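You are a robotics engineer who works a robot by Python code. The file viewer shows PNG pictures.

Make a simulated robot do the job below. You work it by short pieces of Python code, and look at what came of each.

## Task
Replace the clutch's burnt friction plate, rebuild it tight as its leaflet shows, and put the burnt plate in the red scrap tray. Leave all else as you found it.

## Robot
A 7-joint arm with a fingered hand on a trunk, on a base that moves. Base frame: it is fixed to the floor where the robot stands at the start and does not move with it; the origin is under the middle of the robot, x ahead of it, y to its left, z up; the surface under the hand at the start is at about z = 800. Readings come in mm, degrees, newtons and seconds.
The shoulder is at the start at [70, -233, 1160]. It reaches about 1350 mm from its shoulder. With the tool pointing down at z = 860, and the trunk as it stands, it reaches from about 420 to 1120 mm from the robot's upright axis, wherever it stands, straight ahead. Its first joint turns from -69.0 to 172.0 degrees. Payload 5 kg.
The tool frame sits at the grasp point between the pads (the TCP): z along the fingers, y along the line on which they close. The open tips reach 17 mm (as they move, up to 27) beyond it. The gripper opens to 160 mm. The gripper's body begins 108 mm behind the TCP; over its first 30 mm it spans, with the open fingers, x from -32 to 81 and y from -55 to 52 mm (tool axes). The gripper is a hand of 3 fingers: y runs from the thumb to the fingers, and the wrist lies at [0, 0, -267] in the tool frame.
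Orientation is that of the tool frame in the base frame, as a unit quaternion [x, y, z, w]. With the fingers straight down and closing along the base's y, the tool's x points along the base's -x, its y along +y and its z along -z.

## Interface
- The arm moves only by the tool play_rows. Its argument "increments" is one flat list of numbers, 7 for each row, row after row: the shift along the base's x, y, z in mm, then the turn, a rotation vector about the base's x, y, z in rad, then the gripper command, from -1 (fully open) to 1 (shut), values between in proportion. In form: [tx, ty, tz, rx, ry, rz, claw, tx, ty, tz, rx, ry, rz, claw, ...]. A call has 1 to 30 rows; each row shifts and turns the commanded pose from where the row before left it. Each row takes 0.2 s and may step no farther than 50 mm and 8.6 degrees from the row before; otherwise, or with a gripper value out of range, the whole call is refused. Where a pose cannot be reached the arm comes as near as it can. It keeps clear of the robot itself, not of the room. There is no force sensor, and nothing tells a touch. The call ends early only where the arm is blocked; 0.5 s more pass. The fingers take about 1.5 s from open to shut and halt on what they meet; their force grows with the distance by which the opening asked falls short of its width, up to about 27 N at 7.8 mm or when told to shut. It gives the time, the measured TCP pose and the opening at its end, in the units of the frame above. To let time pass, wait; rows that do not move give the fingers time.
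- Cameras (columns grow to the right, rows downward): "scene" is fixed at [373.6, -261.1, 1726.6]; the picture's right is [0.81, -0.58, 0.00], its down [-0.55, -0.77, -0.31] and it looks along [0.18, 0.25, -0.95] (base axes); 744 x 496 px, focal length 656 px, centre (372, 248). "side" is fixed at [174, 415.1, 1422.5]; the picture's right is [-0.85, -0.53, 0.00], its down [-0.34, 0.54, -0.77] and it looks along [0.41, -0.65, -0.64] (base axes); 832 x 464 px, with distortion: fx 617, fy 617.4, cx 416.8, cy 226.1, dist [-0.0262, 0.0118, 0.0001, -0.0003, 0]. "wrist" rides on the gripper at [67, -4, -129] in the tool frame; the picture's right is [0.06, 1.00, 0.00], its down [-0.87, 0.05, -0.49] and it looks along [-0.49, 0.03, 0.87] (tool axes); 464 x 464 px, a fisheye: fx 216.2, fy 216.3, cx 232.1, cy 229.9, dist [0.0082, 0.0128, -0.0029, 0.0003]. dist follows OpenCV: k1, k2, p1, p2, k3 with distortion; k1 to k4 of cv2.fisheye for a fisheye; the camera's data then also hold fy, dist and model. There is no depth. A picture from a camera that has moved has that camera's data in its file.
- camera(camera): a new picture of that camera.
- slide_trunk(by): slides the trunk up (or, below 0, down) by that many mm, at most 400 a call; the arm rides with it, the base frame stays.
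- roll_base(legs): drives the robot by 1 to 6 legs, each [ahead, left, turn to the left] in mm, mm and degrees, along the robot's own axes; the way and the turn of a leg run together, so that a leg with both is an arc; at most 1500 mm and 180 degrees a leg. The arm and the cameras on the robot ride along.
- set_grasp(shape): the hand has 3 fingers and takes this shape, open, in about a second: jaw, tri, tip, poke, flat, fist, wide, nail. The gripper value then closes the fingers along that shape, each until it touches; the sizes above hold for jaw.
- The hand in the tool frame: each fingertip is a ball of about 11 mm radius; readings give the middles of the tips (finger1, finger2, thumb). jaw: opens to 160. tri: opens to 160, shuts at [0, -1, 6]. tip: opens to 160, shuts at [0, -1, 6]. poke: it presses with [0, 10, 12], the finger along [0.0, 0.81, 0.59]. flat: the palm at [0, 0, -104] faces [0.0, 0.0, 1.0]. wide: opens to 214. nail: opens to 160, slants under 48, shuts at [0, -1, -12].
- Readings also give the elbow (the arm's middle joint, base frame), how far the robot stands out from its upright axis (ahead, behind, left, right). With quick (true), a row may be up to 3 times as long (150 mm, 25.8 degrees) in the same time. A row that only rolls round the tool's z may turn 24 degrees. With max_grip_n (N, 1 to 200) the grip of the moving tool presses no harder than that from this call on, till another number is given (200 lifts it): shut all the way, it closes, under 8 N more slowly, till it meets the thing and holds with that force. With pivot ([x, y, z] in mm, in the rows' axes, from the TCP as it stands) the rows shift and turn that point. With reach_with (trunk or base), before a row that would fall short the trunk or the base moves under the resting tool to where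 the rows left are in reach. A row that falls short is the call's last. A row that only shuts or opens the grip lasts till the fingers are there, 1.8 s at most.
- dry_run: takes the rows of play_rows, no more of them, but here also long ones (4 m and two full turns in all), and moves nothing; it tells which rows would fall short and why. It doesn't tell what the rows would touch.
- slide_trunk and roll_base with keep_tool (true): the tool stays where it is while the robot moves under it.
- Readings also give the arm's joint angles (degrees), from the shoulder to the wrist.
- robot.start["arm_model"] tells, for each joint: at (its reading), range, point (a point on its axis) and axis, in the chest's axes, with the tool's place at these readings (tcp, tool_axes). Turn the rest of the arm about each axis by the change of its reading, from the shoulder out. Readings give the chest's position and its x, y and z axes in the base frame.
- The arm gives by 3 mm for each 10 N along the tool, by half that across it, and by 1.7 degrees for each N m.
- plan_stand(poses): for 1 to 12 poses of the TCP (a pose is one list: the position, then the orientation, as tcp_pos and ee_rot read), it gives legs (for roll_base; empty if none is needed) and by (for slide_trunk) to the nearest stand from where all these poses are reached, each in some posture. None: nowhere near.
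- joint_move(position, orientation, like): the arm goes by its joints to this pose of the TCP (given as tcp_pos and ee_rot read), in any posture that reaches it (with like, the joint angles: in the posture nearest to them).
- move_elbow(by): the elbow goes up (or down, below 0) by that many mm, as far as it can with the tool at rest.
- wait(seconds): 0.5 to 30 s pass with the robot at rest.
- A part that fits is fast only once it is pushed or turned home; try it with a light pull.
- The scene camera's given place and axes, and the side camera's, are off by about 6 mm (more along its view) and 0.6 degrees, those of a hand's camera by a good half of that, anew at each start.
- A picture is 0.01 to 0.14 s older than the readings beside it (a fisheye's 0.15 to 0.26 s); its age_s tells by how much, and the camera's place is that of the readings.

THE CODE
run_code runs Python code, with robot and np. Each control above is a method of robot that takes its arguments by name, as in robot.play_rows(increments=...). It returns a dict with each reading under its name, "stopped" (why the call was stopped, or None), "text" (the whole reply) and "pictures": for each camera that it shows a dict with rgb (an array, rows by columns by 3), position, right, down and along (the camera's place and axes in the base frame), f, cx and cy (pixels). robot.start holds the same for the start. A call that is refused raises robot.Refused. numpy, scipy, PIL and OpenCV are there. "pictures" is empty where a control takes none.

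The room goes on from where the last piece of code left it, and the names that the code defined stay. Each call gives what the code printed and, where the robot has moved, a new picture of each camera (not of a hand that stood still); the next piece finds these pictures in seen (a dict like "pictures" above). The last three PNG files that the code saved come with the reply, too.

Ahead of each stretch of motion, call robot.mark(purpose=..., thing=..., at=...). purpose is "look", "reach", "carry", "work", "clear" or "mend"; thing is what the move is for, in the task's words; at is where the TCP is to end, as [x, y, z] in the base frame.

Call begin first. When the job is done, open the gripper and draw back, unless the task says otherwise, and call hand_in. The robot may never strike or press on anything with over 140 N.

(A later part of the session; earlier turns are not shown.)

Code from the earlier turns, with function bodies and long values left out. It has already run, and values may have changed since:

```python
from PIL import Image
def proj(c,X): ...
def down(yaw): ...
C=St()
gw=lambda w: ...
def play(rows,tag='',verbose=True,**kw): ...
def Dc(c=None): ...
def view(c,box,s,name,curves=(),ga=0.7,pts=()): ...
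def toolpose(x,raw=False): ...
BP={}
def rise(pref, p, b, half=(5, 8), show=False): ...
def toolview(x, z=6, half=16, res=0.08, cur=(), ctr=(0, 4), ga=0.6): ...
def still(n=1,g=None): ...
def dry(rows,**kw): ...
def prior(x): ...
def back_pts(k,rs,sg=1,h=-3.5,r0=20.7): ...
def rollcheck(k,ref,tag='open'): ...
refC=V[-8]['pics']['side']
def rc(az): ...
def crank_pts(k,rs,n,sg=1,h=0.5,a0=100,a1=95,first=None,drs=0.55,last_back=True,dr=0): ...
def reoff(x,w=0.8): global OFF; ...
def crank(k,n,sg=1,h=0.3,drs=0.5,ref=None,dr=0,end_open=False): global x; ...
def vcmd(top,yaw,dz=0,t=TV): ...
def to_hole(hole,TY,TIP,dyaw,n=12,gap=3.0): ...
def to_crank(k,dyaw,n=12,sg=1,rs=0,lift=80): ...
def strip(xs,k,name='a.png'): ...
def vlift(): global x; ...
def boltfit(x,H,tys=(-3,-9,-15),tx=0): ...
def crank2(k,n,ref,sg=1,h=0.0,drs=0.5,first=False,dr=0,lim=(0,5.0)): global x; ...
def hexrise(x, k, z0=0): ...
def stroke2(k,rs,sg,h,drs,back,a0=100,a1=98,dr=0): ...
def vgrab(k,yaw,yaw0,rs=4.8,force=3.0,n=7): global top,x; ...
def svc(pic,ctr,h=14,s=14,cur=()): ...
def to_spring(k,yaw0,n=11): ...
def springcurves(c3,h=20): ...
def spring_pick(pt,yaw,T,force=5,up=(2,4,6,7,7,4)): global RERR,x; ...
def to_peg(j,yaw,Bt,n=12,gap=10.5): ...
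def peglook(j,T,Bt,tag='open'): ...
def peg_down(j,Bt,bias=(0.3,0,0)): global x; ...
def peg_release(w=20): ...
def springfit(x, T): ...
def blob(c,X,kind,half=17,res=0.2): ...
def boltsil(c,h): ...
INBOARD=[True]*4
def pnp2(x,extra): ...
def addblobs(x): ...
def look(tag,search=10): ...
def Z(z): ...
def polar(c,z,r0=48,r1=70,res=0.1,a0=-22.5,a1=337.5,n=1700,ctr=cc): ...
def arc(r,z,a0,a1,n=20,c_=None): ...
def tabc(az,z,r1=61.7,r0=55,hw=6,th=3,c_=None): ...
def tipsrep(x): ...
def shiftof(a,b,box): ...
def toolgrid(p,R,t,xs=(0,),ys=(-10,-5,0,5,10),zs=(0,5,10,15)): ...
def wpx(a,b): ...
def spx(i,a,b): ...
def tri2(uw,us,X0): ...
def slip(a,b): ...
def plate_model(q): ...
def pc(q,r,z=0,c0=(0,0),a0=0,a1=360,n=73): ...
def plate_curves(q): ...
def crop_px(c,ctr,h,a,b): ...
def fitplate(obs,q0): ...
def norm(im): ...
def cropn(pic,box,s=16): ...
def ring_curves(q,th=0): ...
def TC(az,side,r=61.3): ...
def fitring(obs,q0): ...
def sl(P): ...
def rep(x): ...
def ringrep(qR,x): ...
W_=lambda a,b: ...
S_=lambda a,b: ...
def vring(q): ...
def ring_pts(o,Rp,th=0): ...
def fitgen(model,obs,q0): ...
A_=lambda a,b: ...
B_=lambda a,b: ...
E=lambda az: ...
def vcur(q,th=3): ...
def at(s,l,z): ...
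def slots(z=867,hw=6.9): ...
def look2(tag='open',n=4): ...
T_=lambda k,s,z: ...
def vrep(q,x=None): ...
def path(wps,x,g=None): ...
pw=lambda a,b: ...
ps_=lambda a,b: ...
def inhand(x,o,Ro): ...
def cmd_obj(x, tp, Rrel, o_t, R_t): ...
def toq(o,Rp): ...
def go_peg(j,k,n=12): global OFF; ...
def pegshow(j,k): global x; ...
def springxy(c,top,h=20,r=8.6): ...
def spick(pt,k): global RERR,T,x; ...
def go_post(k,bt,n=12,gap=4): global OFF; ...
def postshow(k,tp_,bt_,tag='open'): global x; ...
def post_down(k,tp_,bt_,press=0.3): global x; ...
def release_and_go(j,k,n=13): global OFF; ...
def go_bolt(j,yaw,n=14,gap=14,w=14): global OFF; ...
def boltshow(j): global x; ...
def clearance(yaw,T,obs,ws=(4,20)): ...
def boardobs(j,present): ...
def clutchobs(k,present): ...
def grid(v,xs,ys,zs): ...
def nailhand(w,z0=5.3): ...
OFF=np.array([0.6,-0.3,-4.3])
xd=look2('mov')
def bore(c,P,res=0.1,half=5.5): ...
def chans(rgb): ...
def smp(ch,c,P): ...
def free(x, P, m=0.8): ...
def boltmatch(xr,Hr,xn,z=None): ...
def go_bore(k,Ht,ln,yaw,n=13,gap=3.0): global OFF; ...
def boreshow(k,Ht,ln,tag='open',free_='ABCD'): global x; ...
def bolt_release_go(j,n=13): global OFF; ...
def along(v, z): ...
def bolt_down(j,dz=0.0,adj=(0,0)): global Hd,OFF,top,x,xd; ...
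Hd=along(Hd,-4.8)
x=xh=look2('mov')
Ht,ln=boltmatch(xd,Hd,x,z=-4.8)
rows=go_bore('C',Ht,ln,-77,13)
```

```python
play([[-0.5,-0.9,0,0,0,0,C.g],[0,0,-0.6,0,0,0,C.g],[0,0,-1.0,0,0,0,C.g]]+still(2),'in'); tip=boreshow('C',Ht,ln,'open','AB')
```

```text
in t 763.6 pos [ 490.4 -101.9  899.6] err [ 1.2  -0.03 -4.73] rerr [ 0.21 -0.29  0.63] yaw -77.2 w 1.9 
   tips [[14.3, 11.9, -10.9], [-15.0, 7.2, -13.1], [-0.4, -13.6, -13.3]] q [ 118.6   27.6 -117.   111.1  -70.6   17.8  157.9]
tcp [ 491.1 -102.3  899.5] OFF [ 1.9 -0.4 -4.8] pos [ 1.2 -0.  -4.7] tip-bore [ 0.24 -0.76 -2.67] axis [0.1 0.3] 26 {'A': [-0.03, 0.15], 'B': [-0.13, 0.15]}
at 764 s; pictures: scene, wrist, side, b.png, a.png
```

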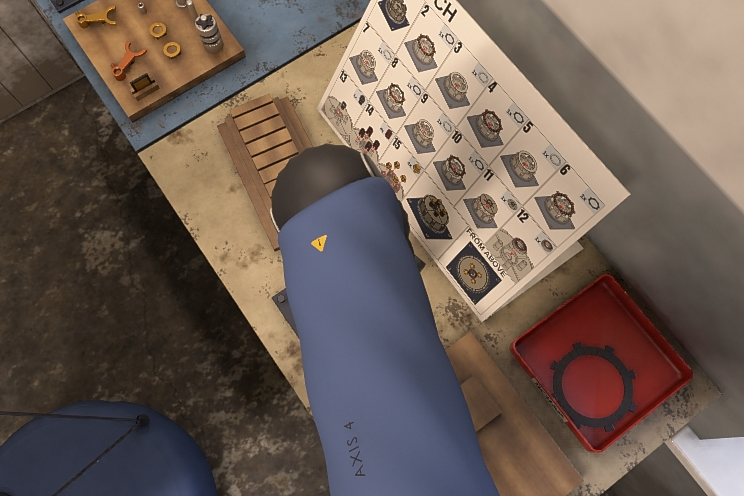

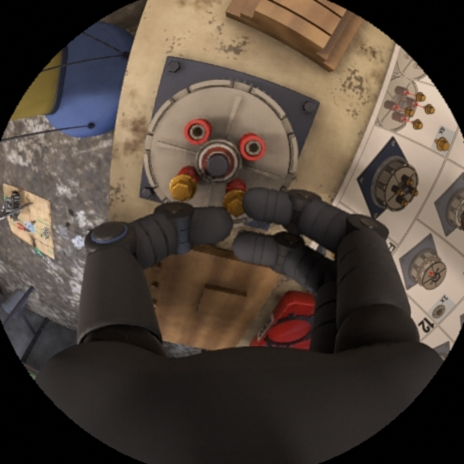

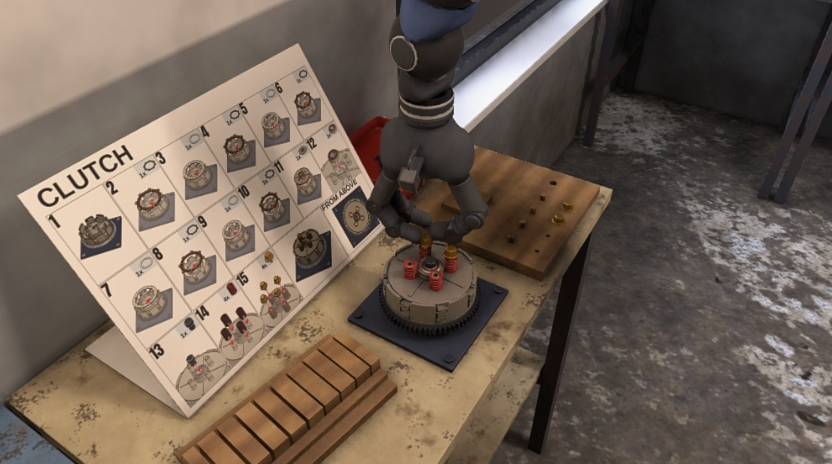

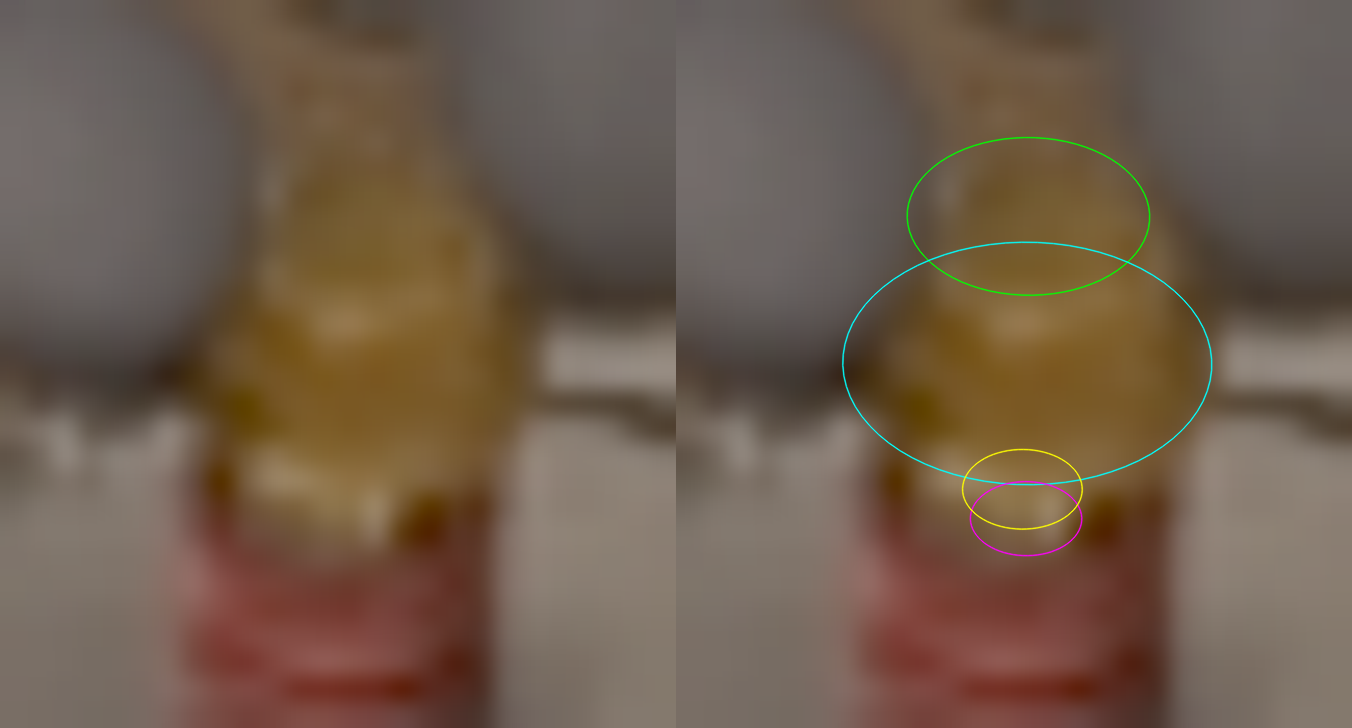

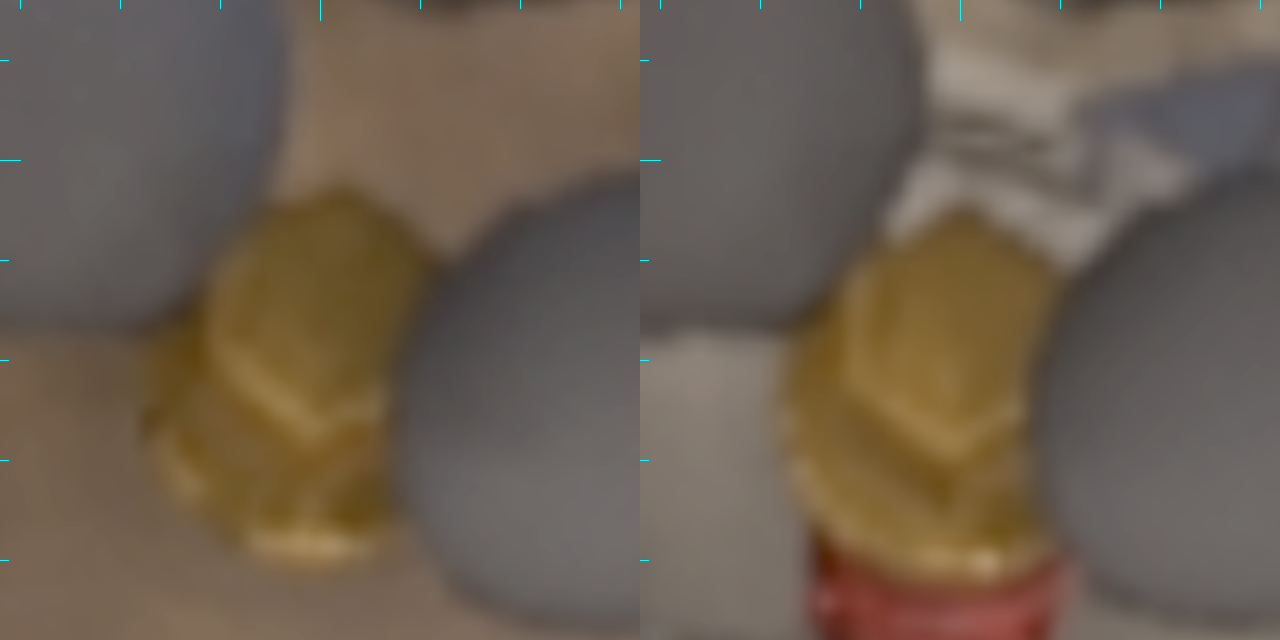

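```python
play([[0,0.4,-1.2,0,0,0,C.g],[0,0,-1.2,0,0,0,C.g],[0,0,-0.8,0,0,0,C.g]]+still(2),'in'); tip=boreshow('C',Ht,ln,'open','AB')
```

```text
in t 764.7 pos [ 491.2 -100.4  897.3] err [ 2.    1.07 -3.83] rerr [ 0.35 -0.11  0.55] yaw -77.2 w 2.2 
   tips [[15.3, 12.0, -12.2], [-15.0, 7.2, -13.1], [-0.3, -15.2, -13.7]] q [ 118.4   27.6 -117.   111.   -70.5   17.6  157.9]
tcp [ 491.4 -101.7  897.5] OFF [ 2.2 -0.2 -3.6] pos [ 2.   1.1 -3.8] tip-bore [ 0.53 -0.09 -4.69] axis [0.1 0.4] 25 {'A': [0.1, 0.04], 'B': [-0.03, -0.02]}
at 765 s; pictures: scene, wrist, side, b.png, a.png
```

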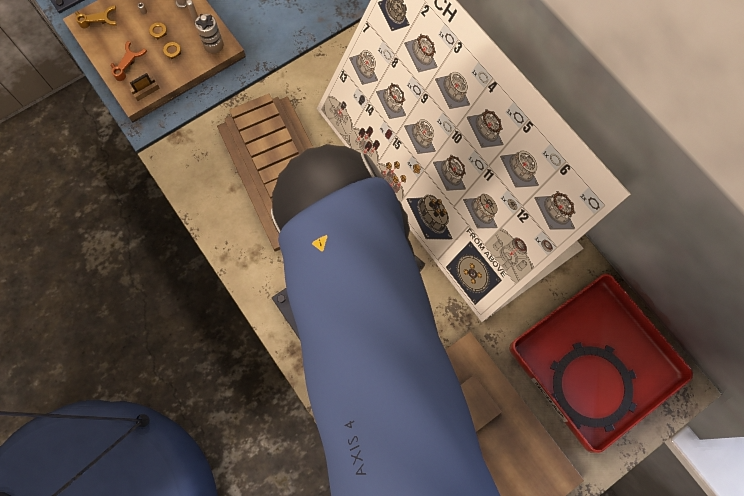

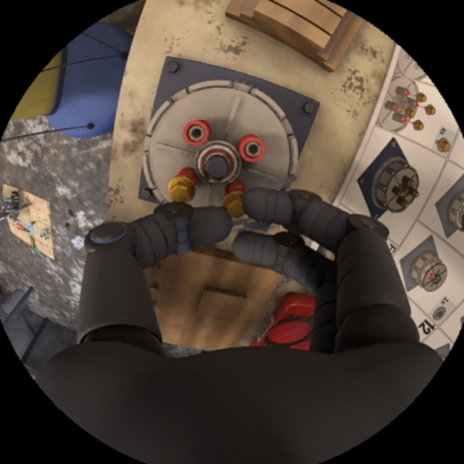

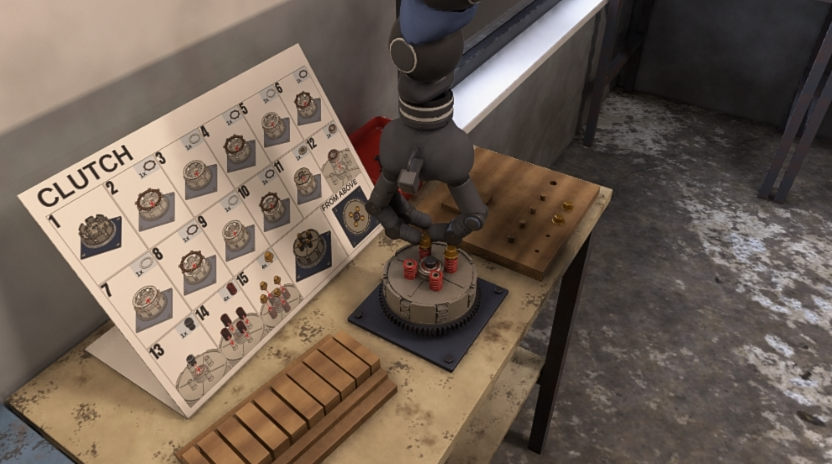

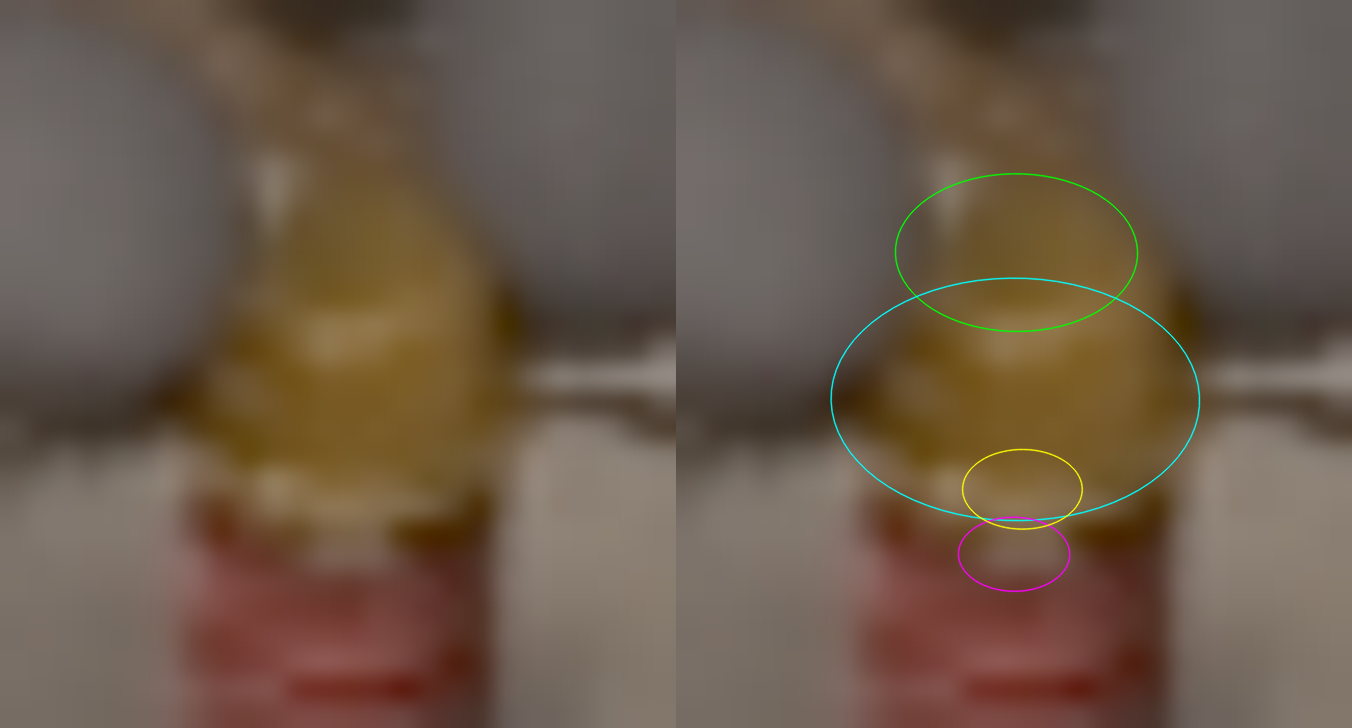

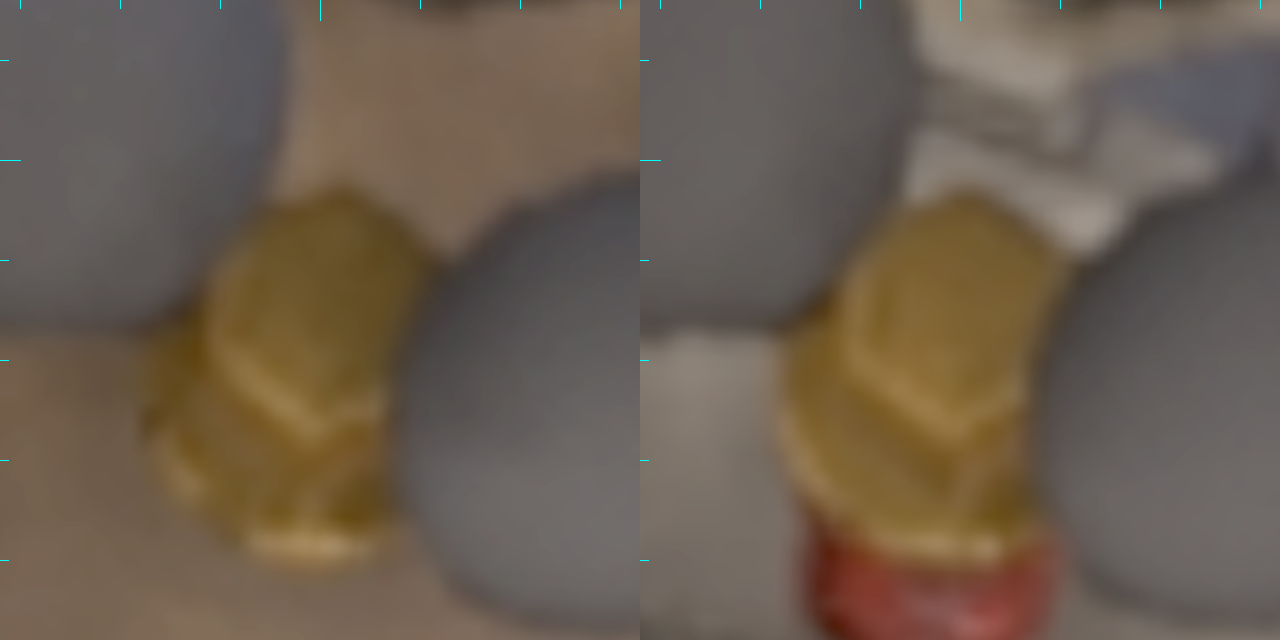

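```python
bolt_release_go(2)
print('rise C',rise(refC,x['pics']['side'],BP['C']),'D',rise(refC,x['pics']['side'],BP['D']))
```

```text
15 rows, max step 28.3 mm, 0.9 deg
[[488.0, -105.0, 913.0], [482.0, -116.0, 916.0], [473.0, -136.0, 917.0], [461.0, -161.0, 917.0], [450.0, -187.0, 915.0], [438.0, -212.0, 911.0], [426.0, -237.0, 904.0], [415.0, -262.0, 896.0], [404.0, -285.0, 884.0], [394.0, -306.0, 869.0], [388.0, -319.0, 852.0], [387.0, -323.0, 840.0], [386.0, -323.0, 836.0], [386.0, -323.0, 836.0], [386.0, -323.0, 836.0]]
to bolt t 768.9 pos [ 387.8 -322.6  834.4] err [ 1.41  0.58 -6.1 ] rerr [ 0.25 -0.03  0.82] yaw -68.0 w 14.4 
   tips [[13.7, 17.2, -10.9], [-15.5, 17.9, -11.9], [-0.1, -20.0, -13.1]] q [ 121.4   53.5 -126.2  126.   -71.3    8.6  136.3]
tcp [ 386.2 -322.3  836.5] yaw -68.0 OFF [-0.2  0.9 -4. ] top in tool [ 6.8 -0.   7.2] 7 hex (np.float64(42.2), np.float64(0.28))
rise C (np.float64(4.95), np.float64(0.98)) D (np.float64(4.85), np.float64(0.98))
at 769 s; pictures: scene, wrist, side, a.png, b.png
```

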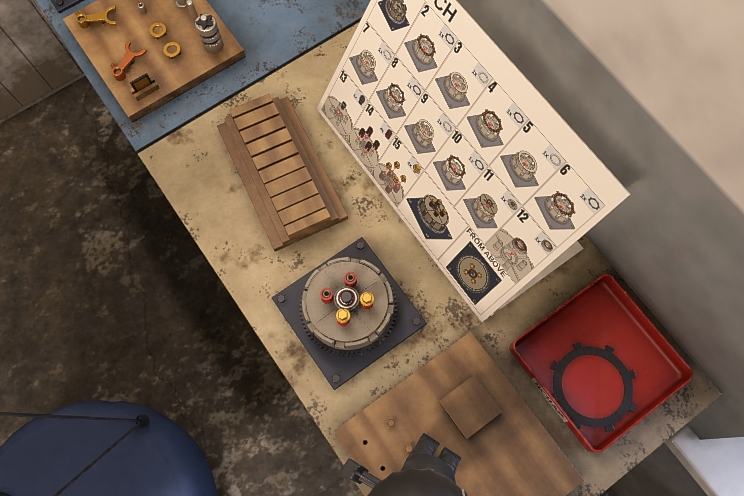

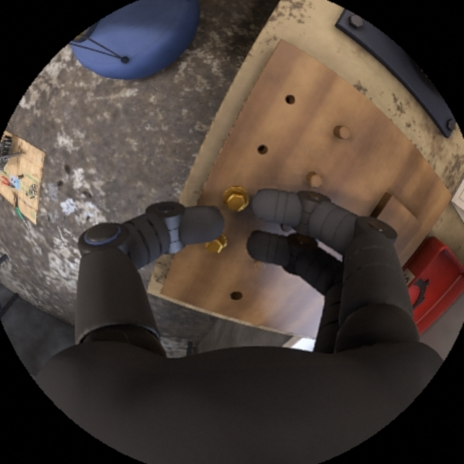

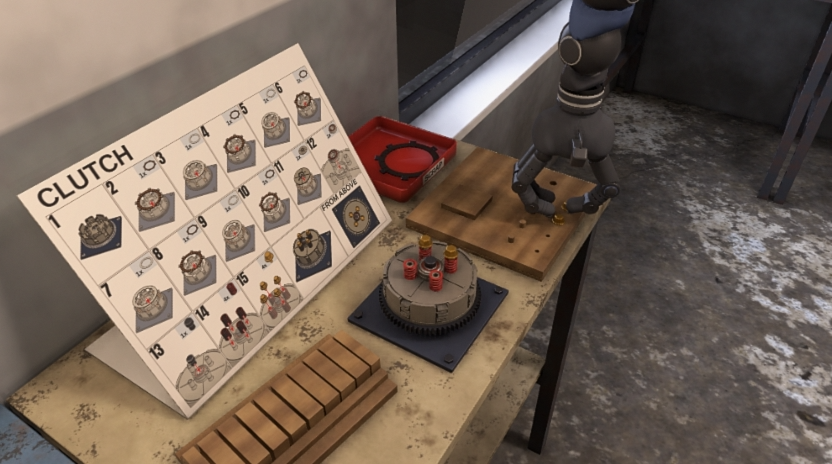

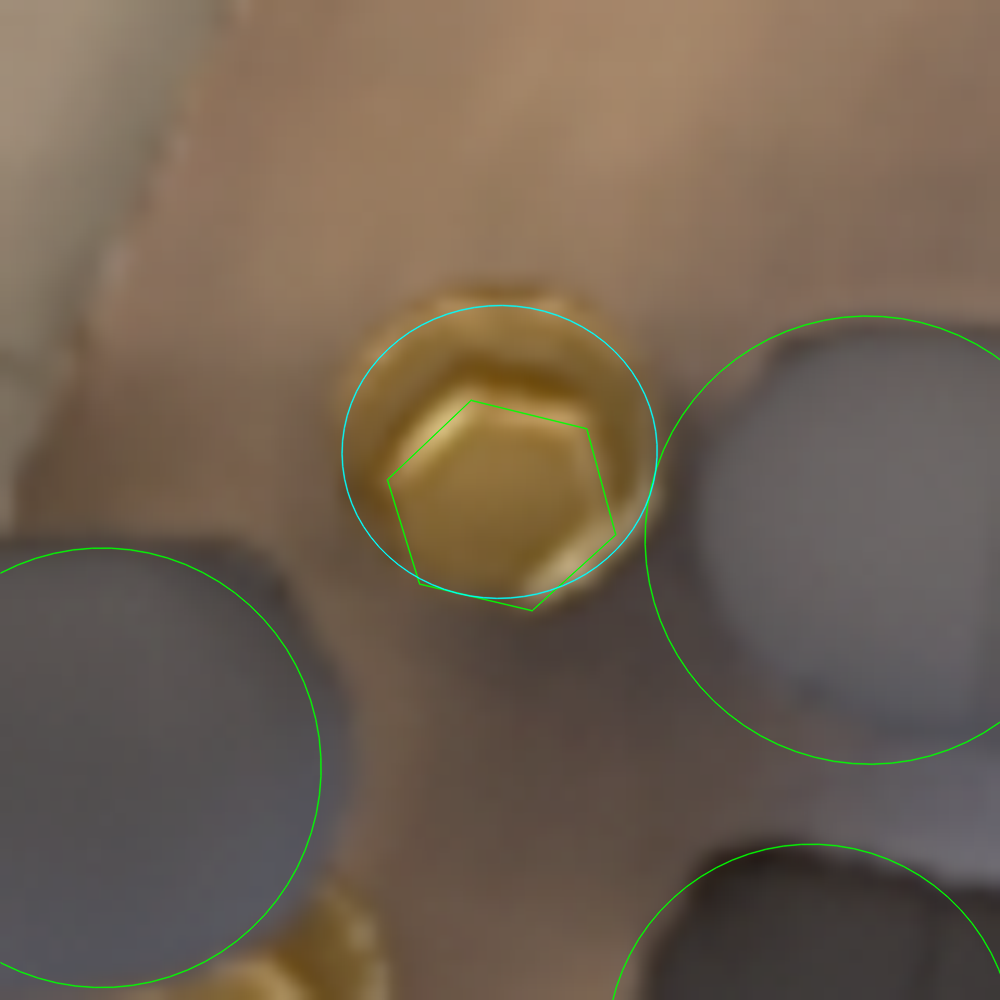

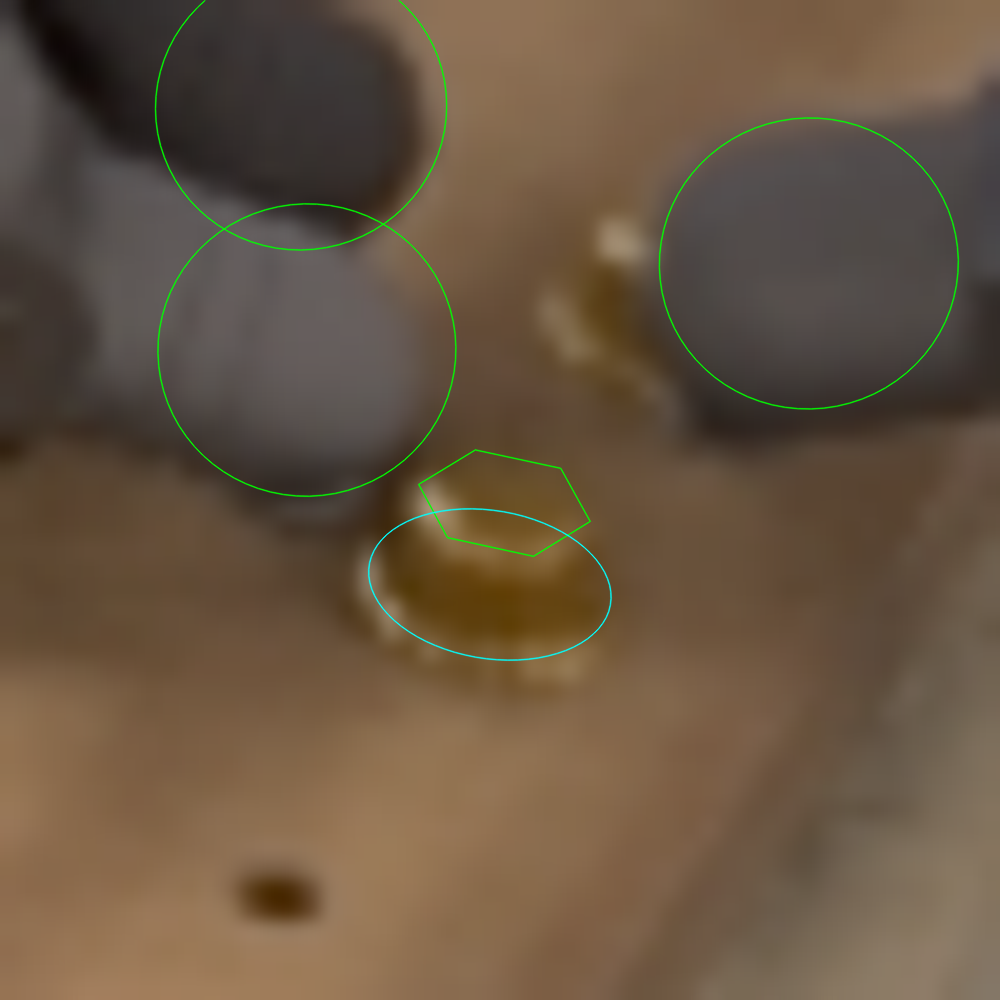

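```python
bolt_down(2,dz=-0.8,adj=(0.3,0)); print(C.p,xd['pos'],along(Hd,-4.8))
```

```text
top in tool [ 7.4 -0.1  6.4]
OFF [-0.7  0.6 -3.8] pos [ 0.6  0.3 -4.1] rel [ 7.1  0.7 -3.8] [[14.7, 16.8, -11.7], [-15.5, 17.3, -11.3], [-0.1, -18.0, -13.4]]
[ 386.34 -323.5   829.31] [ 386.9 -323.2  825.2] [ 7.58  0.6  -4.8 ]
at 770 s; pictures: scene, wrist, side, a.png, b.png
```

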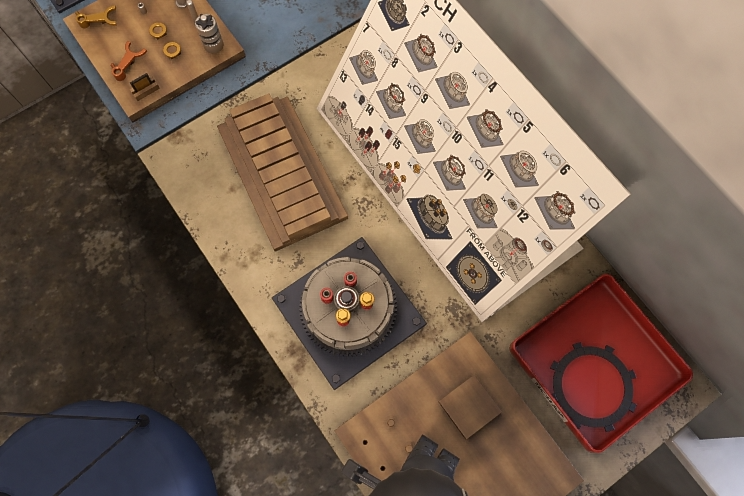

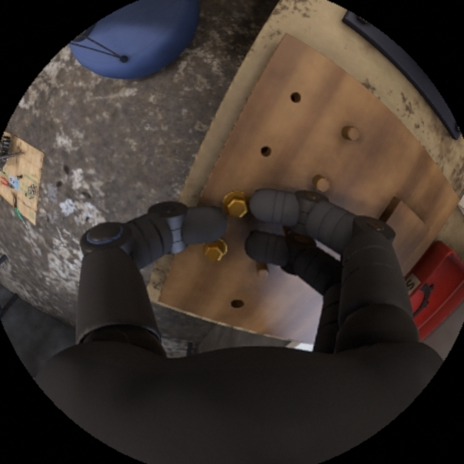

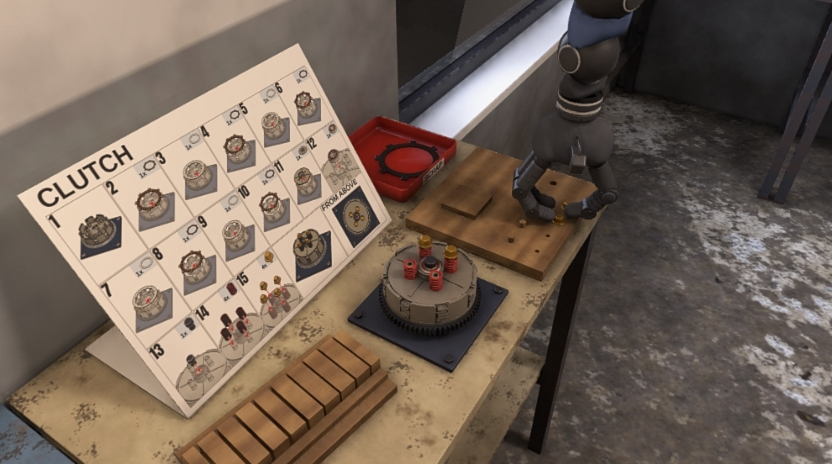

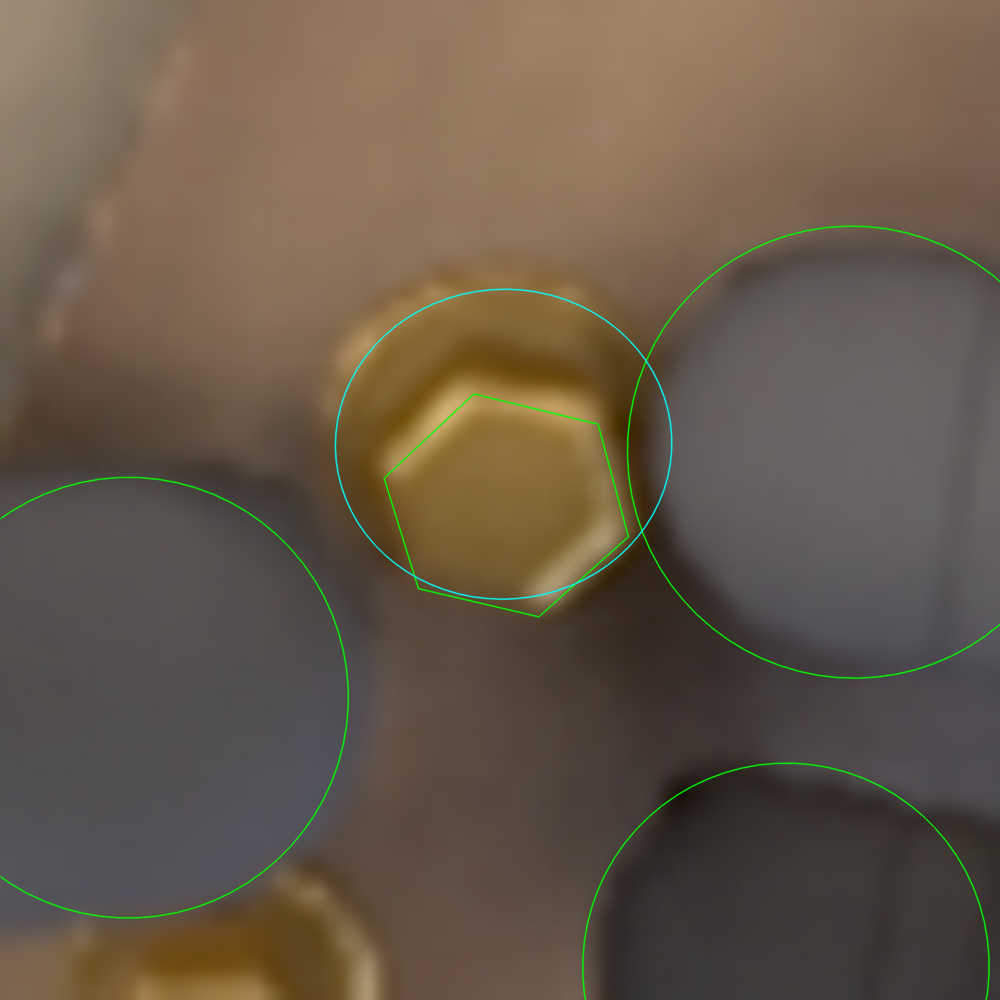

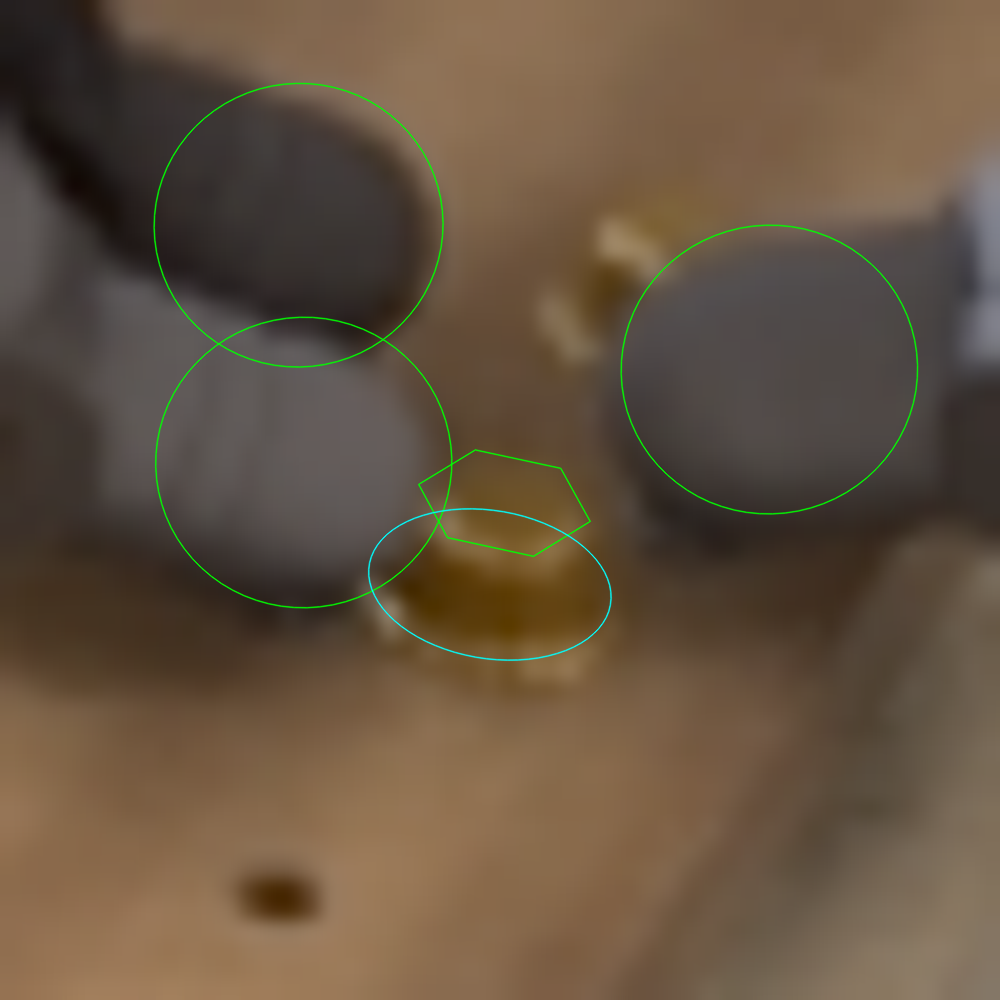

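```python
def bolt_pick(j,dv_tool=(0,0,0),z=-4.8):
    global x,xh,Ht,ln
    p,R=toolpose(xd); dv=R@np.array(dv_tool,float)
    robot.mark(purpose='reach',thing='clutch bolt',at=list(map(float,C.p+OFF+dv)))
    rows=still(4,gw(0.5))
    if np.linalg.norm(dv)>0.05: rows=[list(dv)+[0,0,0,gw(12)]]+rows
    play(rows,'pinch',max_grip_n=5)
    robot.mark(purpose='carry',thing='clutch bolt',at=list(map(float,C.p+OFF+[0,0,17])))
    play([[0,0,d,0,0,0,C.g] for d in (1.5,2,2.5,2,3,3.5,2.5)]+still(2),'lift')
    x=xh=look2('mov'); INBOARD[j]=False
    Ht,ln=boltmatch(xd,Hd,x,z=z)
    p,R=toolpose(x); print(p.round(1),x['tips'].round(1).tolist())
    Image.fromarray(np.hstack([toolview(xd,Hd[2],16,0.05,ctr=(8,0)),toolview(x,Ht[2],16,0.05,ctr=(8,0))])).save('a.png')
    d=Dc(x['pics']['side']); u=proj(d,p+R@Ht-[0,0,10])[0].round().astype(int); view(d,(u[0]-25,u[1]-25,u[0]+25,u[1]+25),20,'b.png',[],0.7)
Hd=along(Hd,-4.8)+[0.25,-0.25,0]
bolt_pick(2)
```

```text
pinch t 771.6 pos [ 386.9 -323.2  825.3] err [ 0.56  0.3  -4.01] rerr [ 0.25 -0.03  0.82] yaw -68.0 w 2.7 
   tips [[15.0, 12.8, -11.4], [-14.6, 8.4, -12.7], [-0.2, -14.2, -12.6]] q [ 120.3   53.6 -126.4  126.   -70.8    7.5  136.3]
lift t 773.5 pos [ 388.3 -324.   841.5] err [ 1.96 -0.5  -4.81] rerr [ 0.25 -0.03  0.82] yaw -68.0 w 2.3 
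   tips [[15.0, 12.8, -11.4], [-14.6, 8.4, -12.7], [-0.2, -14.2, -12.6]] q [ 122.3   53.6 -126.4  126.1  -71.4    9.2  136.3]
top [ 8.25  0.59 -4.8 ] flange shift [-0.1   0.06] spin 1.8 lean [-3.6 -1.3] scores 0.89 0.92
[ 385.8 -323.4  843.1] [[15.0, 12.8, -11.4], [-14.6, 8.4, -12.7], [-0.2, -14.2, -12.6]]
at 774 s; pictures: scene, wrist, side, a.png, b.png
```

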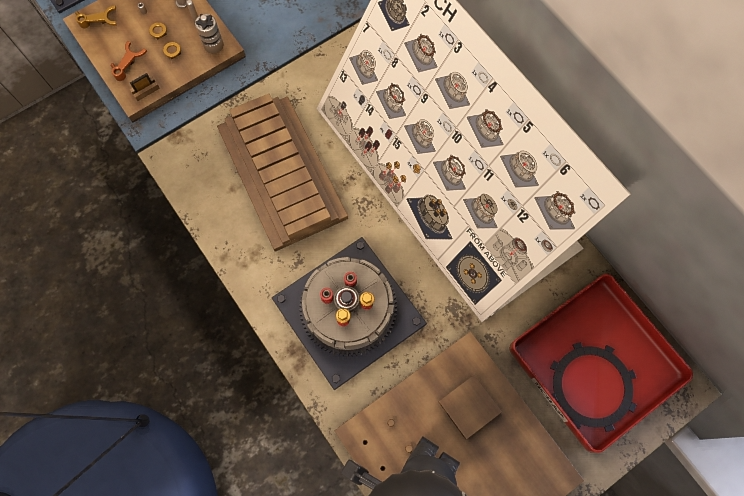

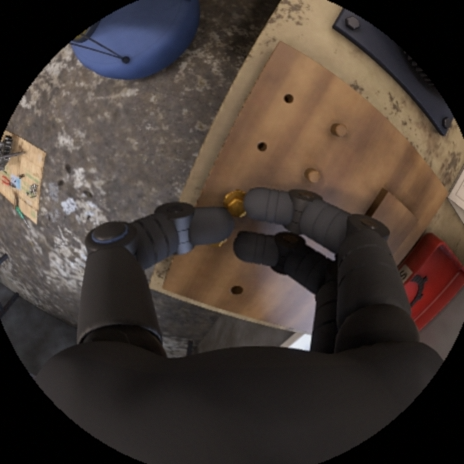

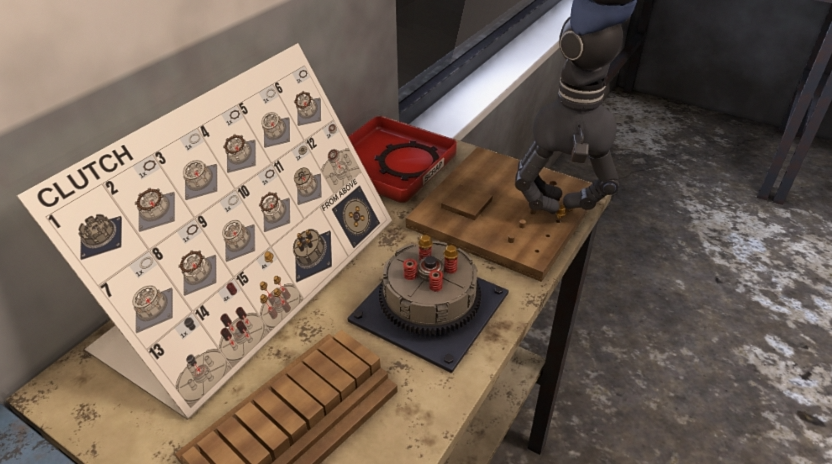

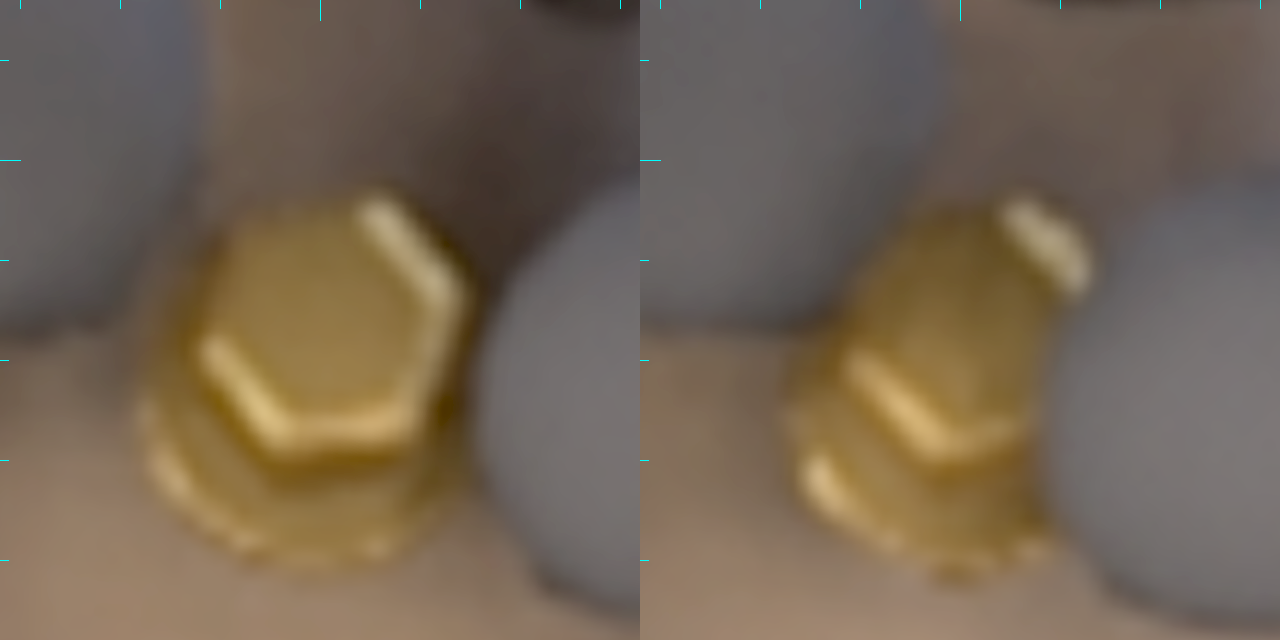

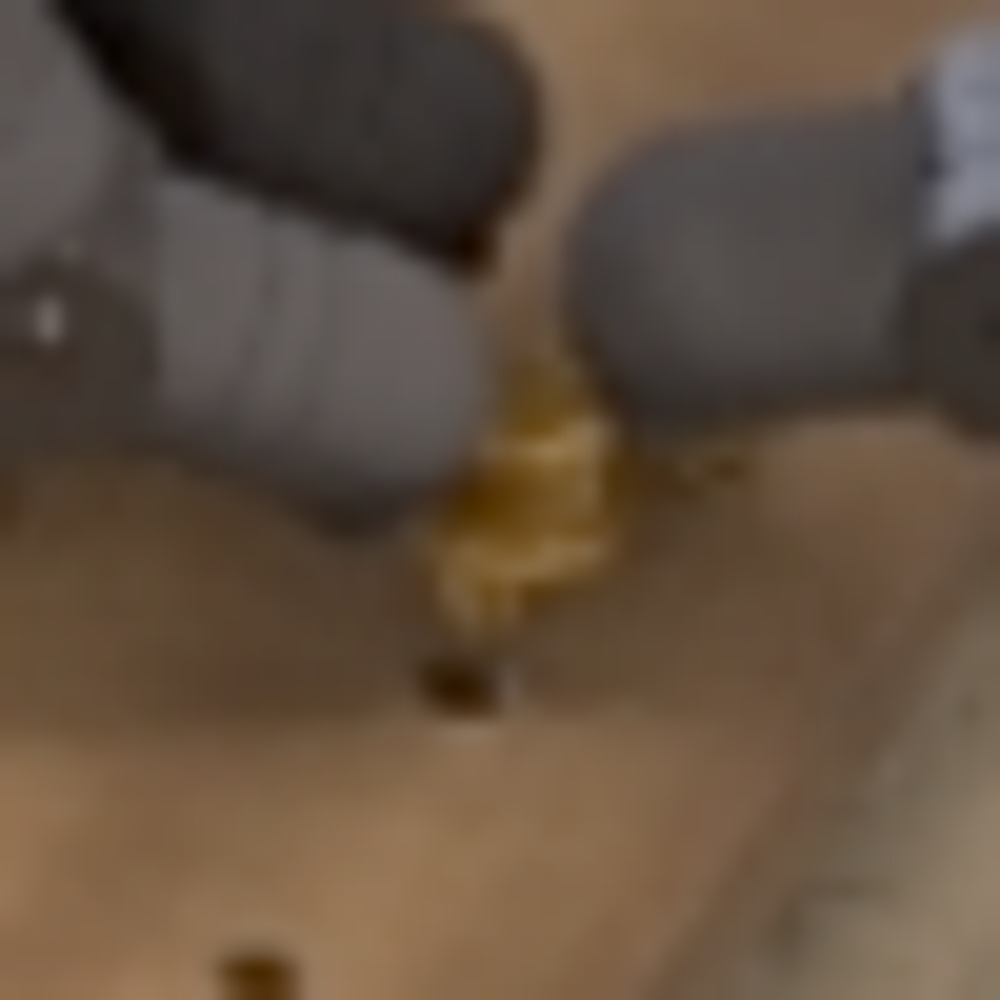

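```python
ln=ln*0.6
rows=go_bore('A',Ht,ln,-74,15)
P=C.p+OFF+np.cumsum(np.array(rows)[:,:3],0)+down(-74)@(Ht+[0,0,20]); print(P.round(0).tolist())
dmin=min(np.linalg.norm(q[:2]-BP[k][:2]) for q in P if q[2]<906 for k in 'CD'); print(dmin)
if dmin>18:
    play(rows,'to A'); tip=boreshow('A',Ht,ln,'open','B')
```

```text
17 rows, max step 32.4 mm, 0.6 deg
[[256.0, 830.0], [253.0, 839.0], [244.0, 852.0], [227.0, 865.0], [202.0, 878.0], [172.0, 889.0], [141.0, 897.0], [109.0, 904.0], [77.0, 908.0], [46.0, 910.0], [20.0, 910.0], [12.0, 906.0], [22.0, 900.0], [26.0, 893.0], [27.0, 890.0], [27.0, 890.0], [27.0, 890.0]]
[[386.0, -316.0, 830.0], [387.0, -313.0, 839.0], [390.0, -305.0, 851.0], [396.0, -289.0, 865.0], [405.0, -266.0, 878.0], [417.0, -238.0, 889.0], [428.0, -209.0, 897.0], [440.0, -180.0, 903.0], [452.0, -150.0, 908.0], [464.0, -120.0, 910.0], [475.0, -94.0, 909.0], [482.0, -74.0, 906.0], [488.0, -61.0, 900.0], [490.0, -56.0, 893.0], [490.0, -56.0, 889.0], [490.0, -56.0, 889.0], [490.0, -56.0, 889.0]]
20.440570918045594
to A t 777.0 pos [492.2 -62.5 904.1] err [ 2.33  0.68 -4.79] rerr [0.26 0.25 0.91] yaw -73.9 w 2.3 
   tips [[15.0, 12.8, -11.4], [-14.6, 8.4, -12.7], [-0.2, -14.2, -12.6]] q [ 118.    26.5 -115.5  109.9  -67.7   19.5  156.1]
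tcp [493.2 -63.6 904.4] OFF [ 3.4 -0.5 -4.5] pos [ 2.3  0.7 -4.8] tip-bore [1.57 0.49 2.74] axis [-0.3  0.2] 42 {'B': [-0.38, -0.12]}
at 777 s; pictures: scene, wrist, side, b.png, a.png
```

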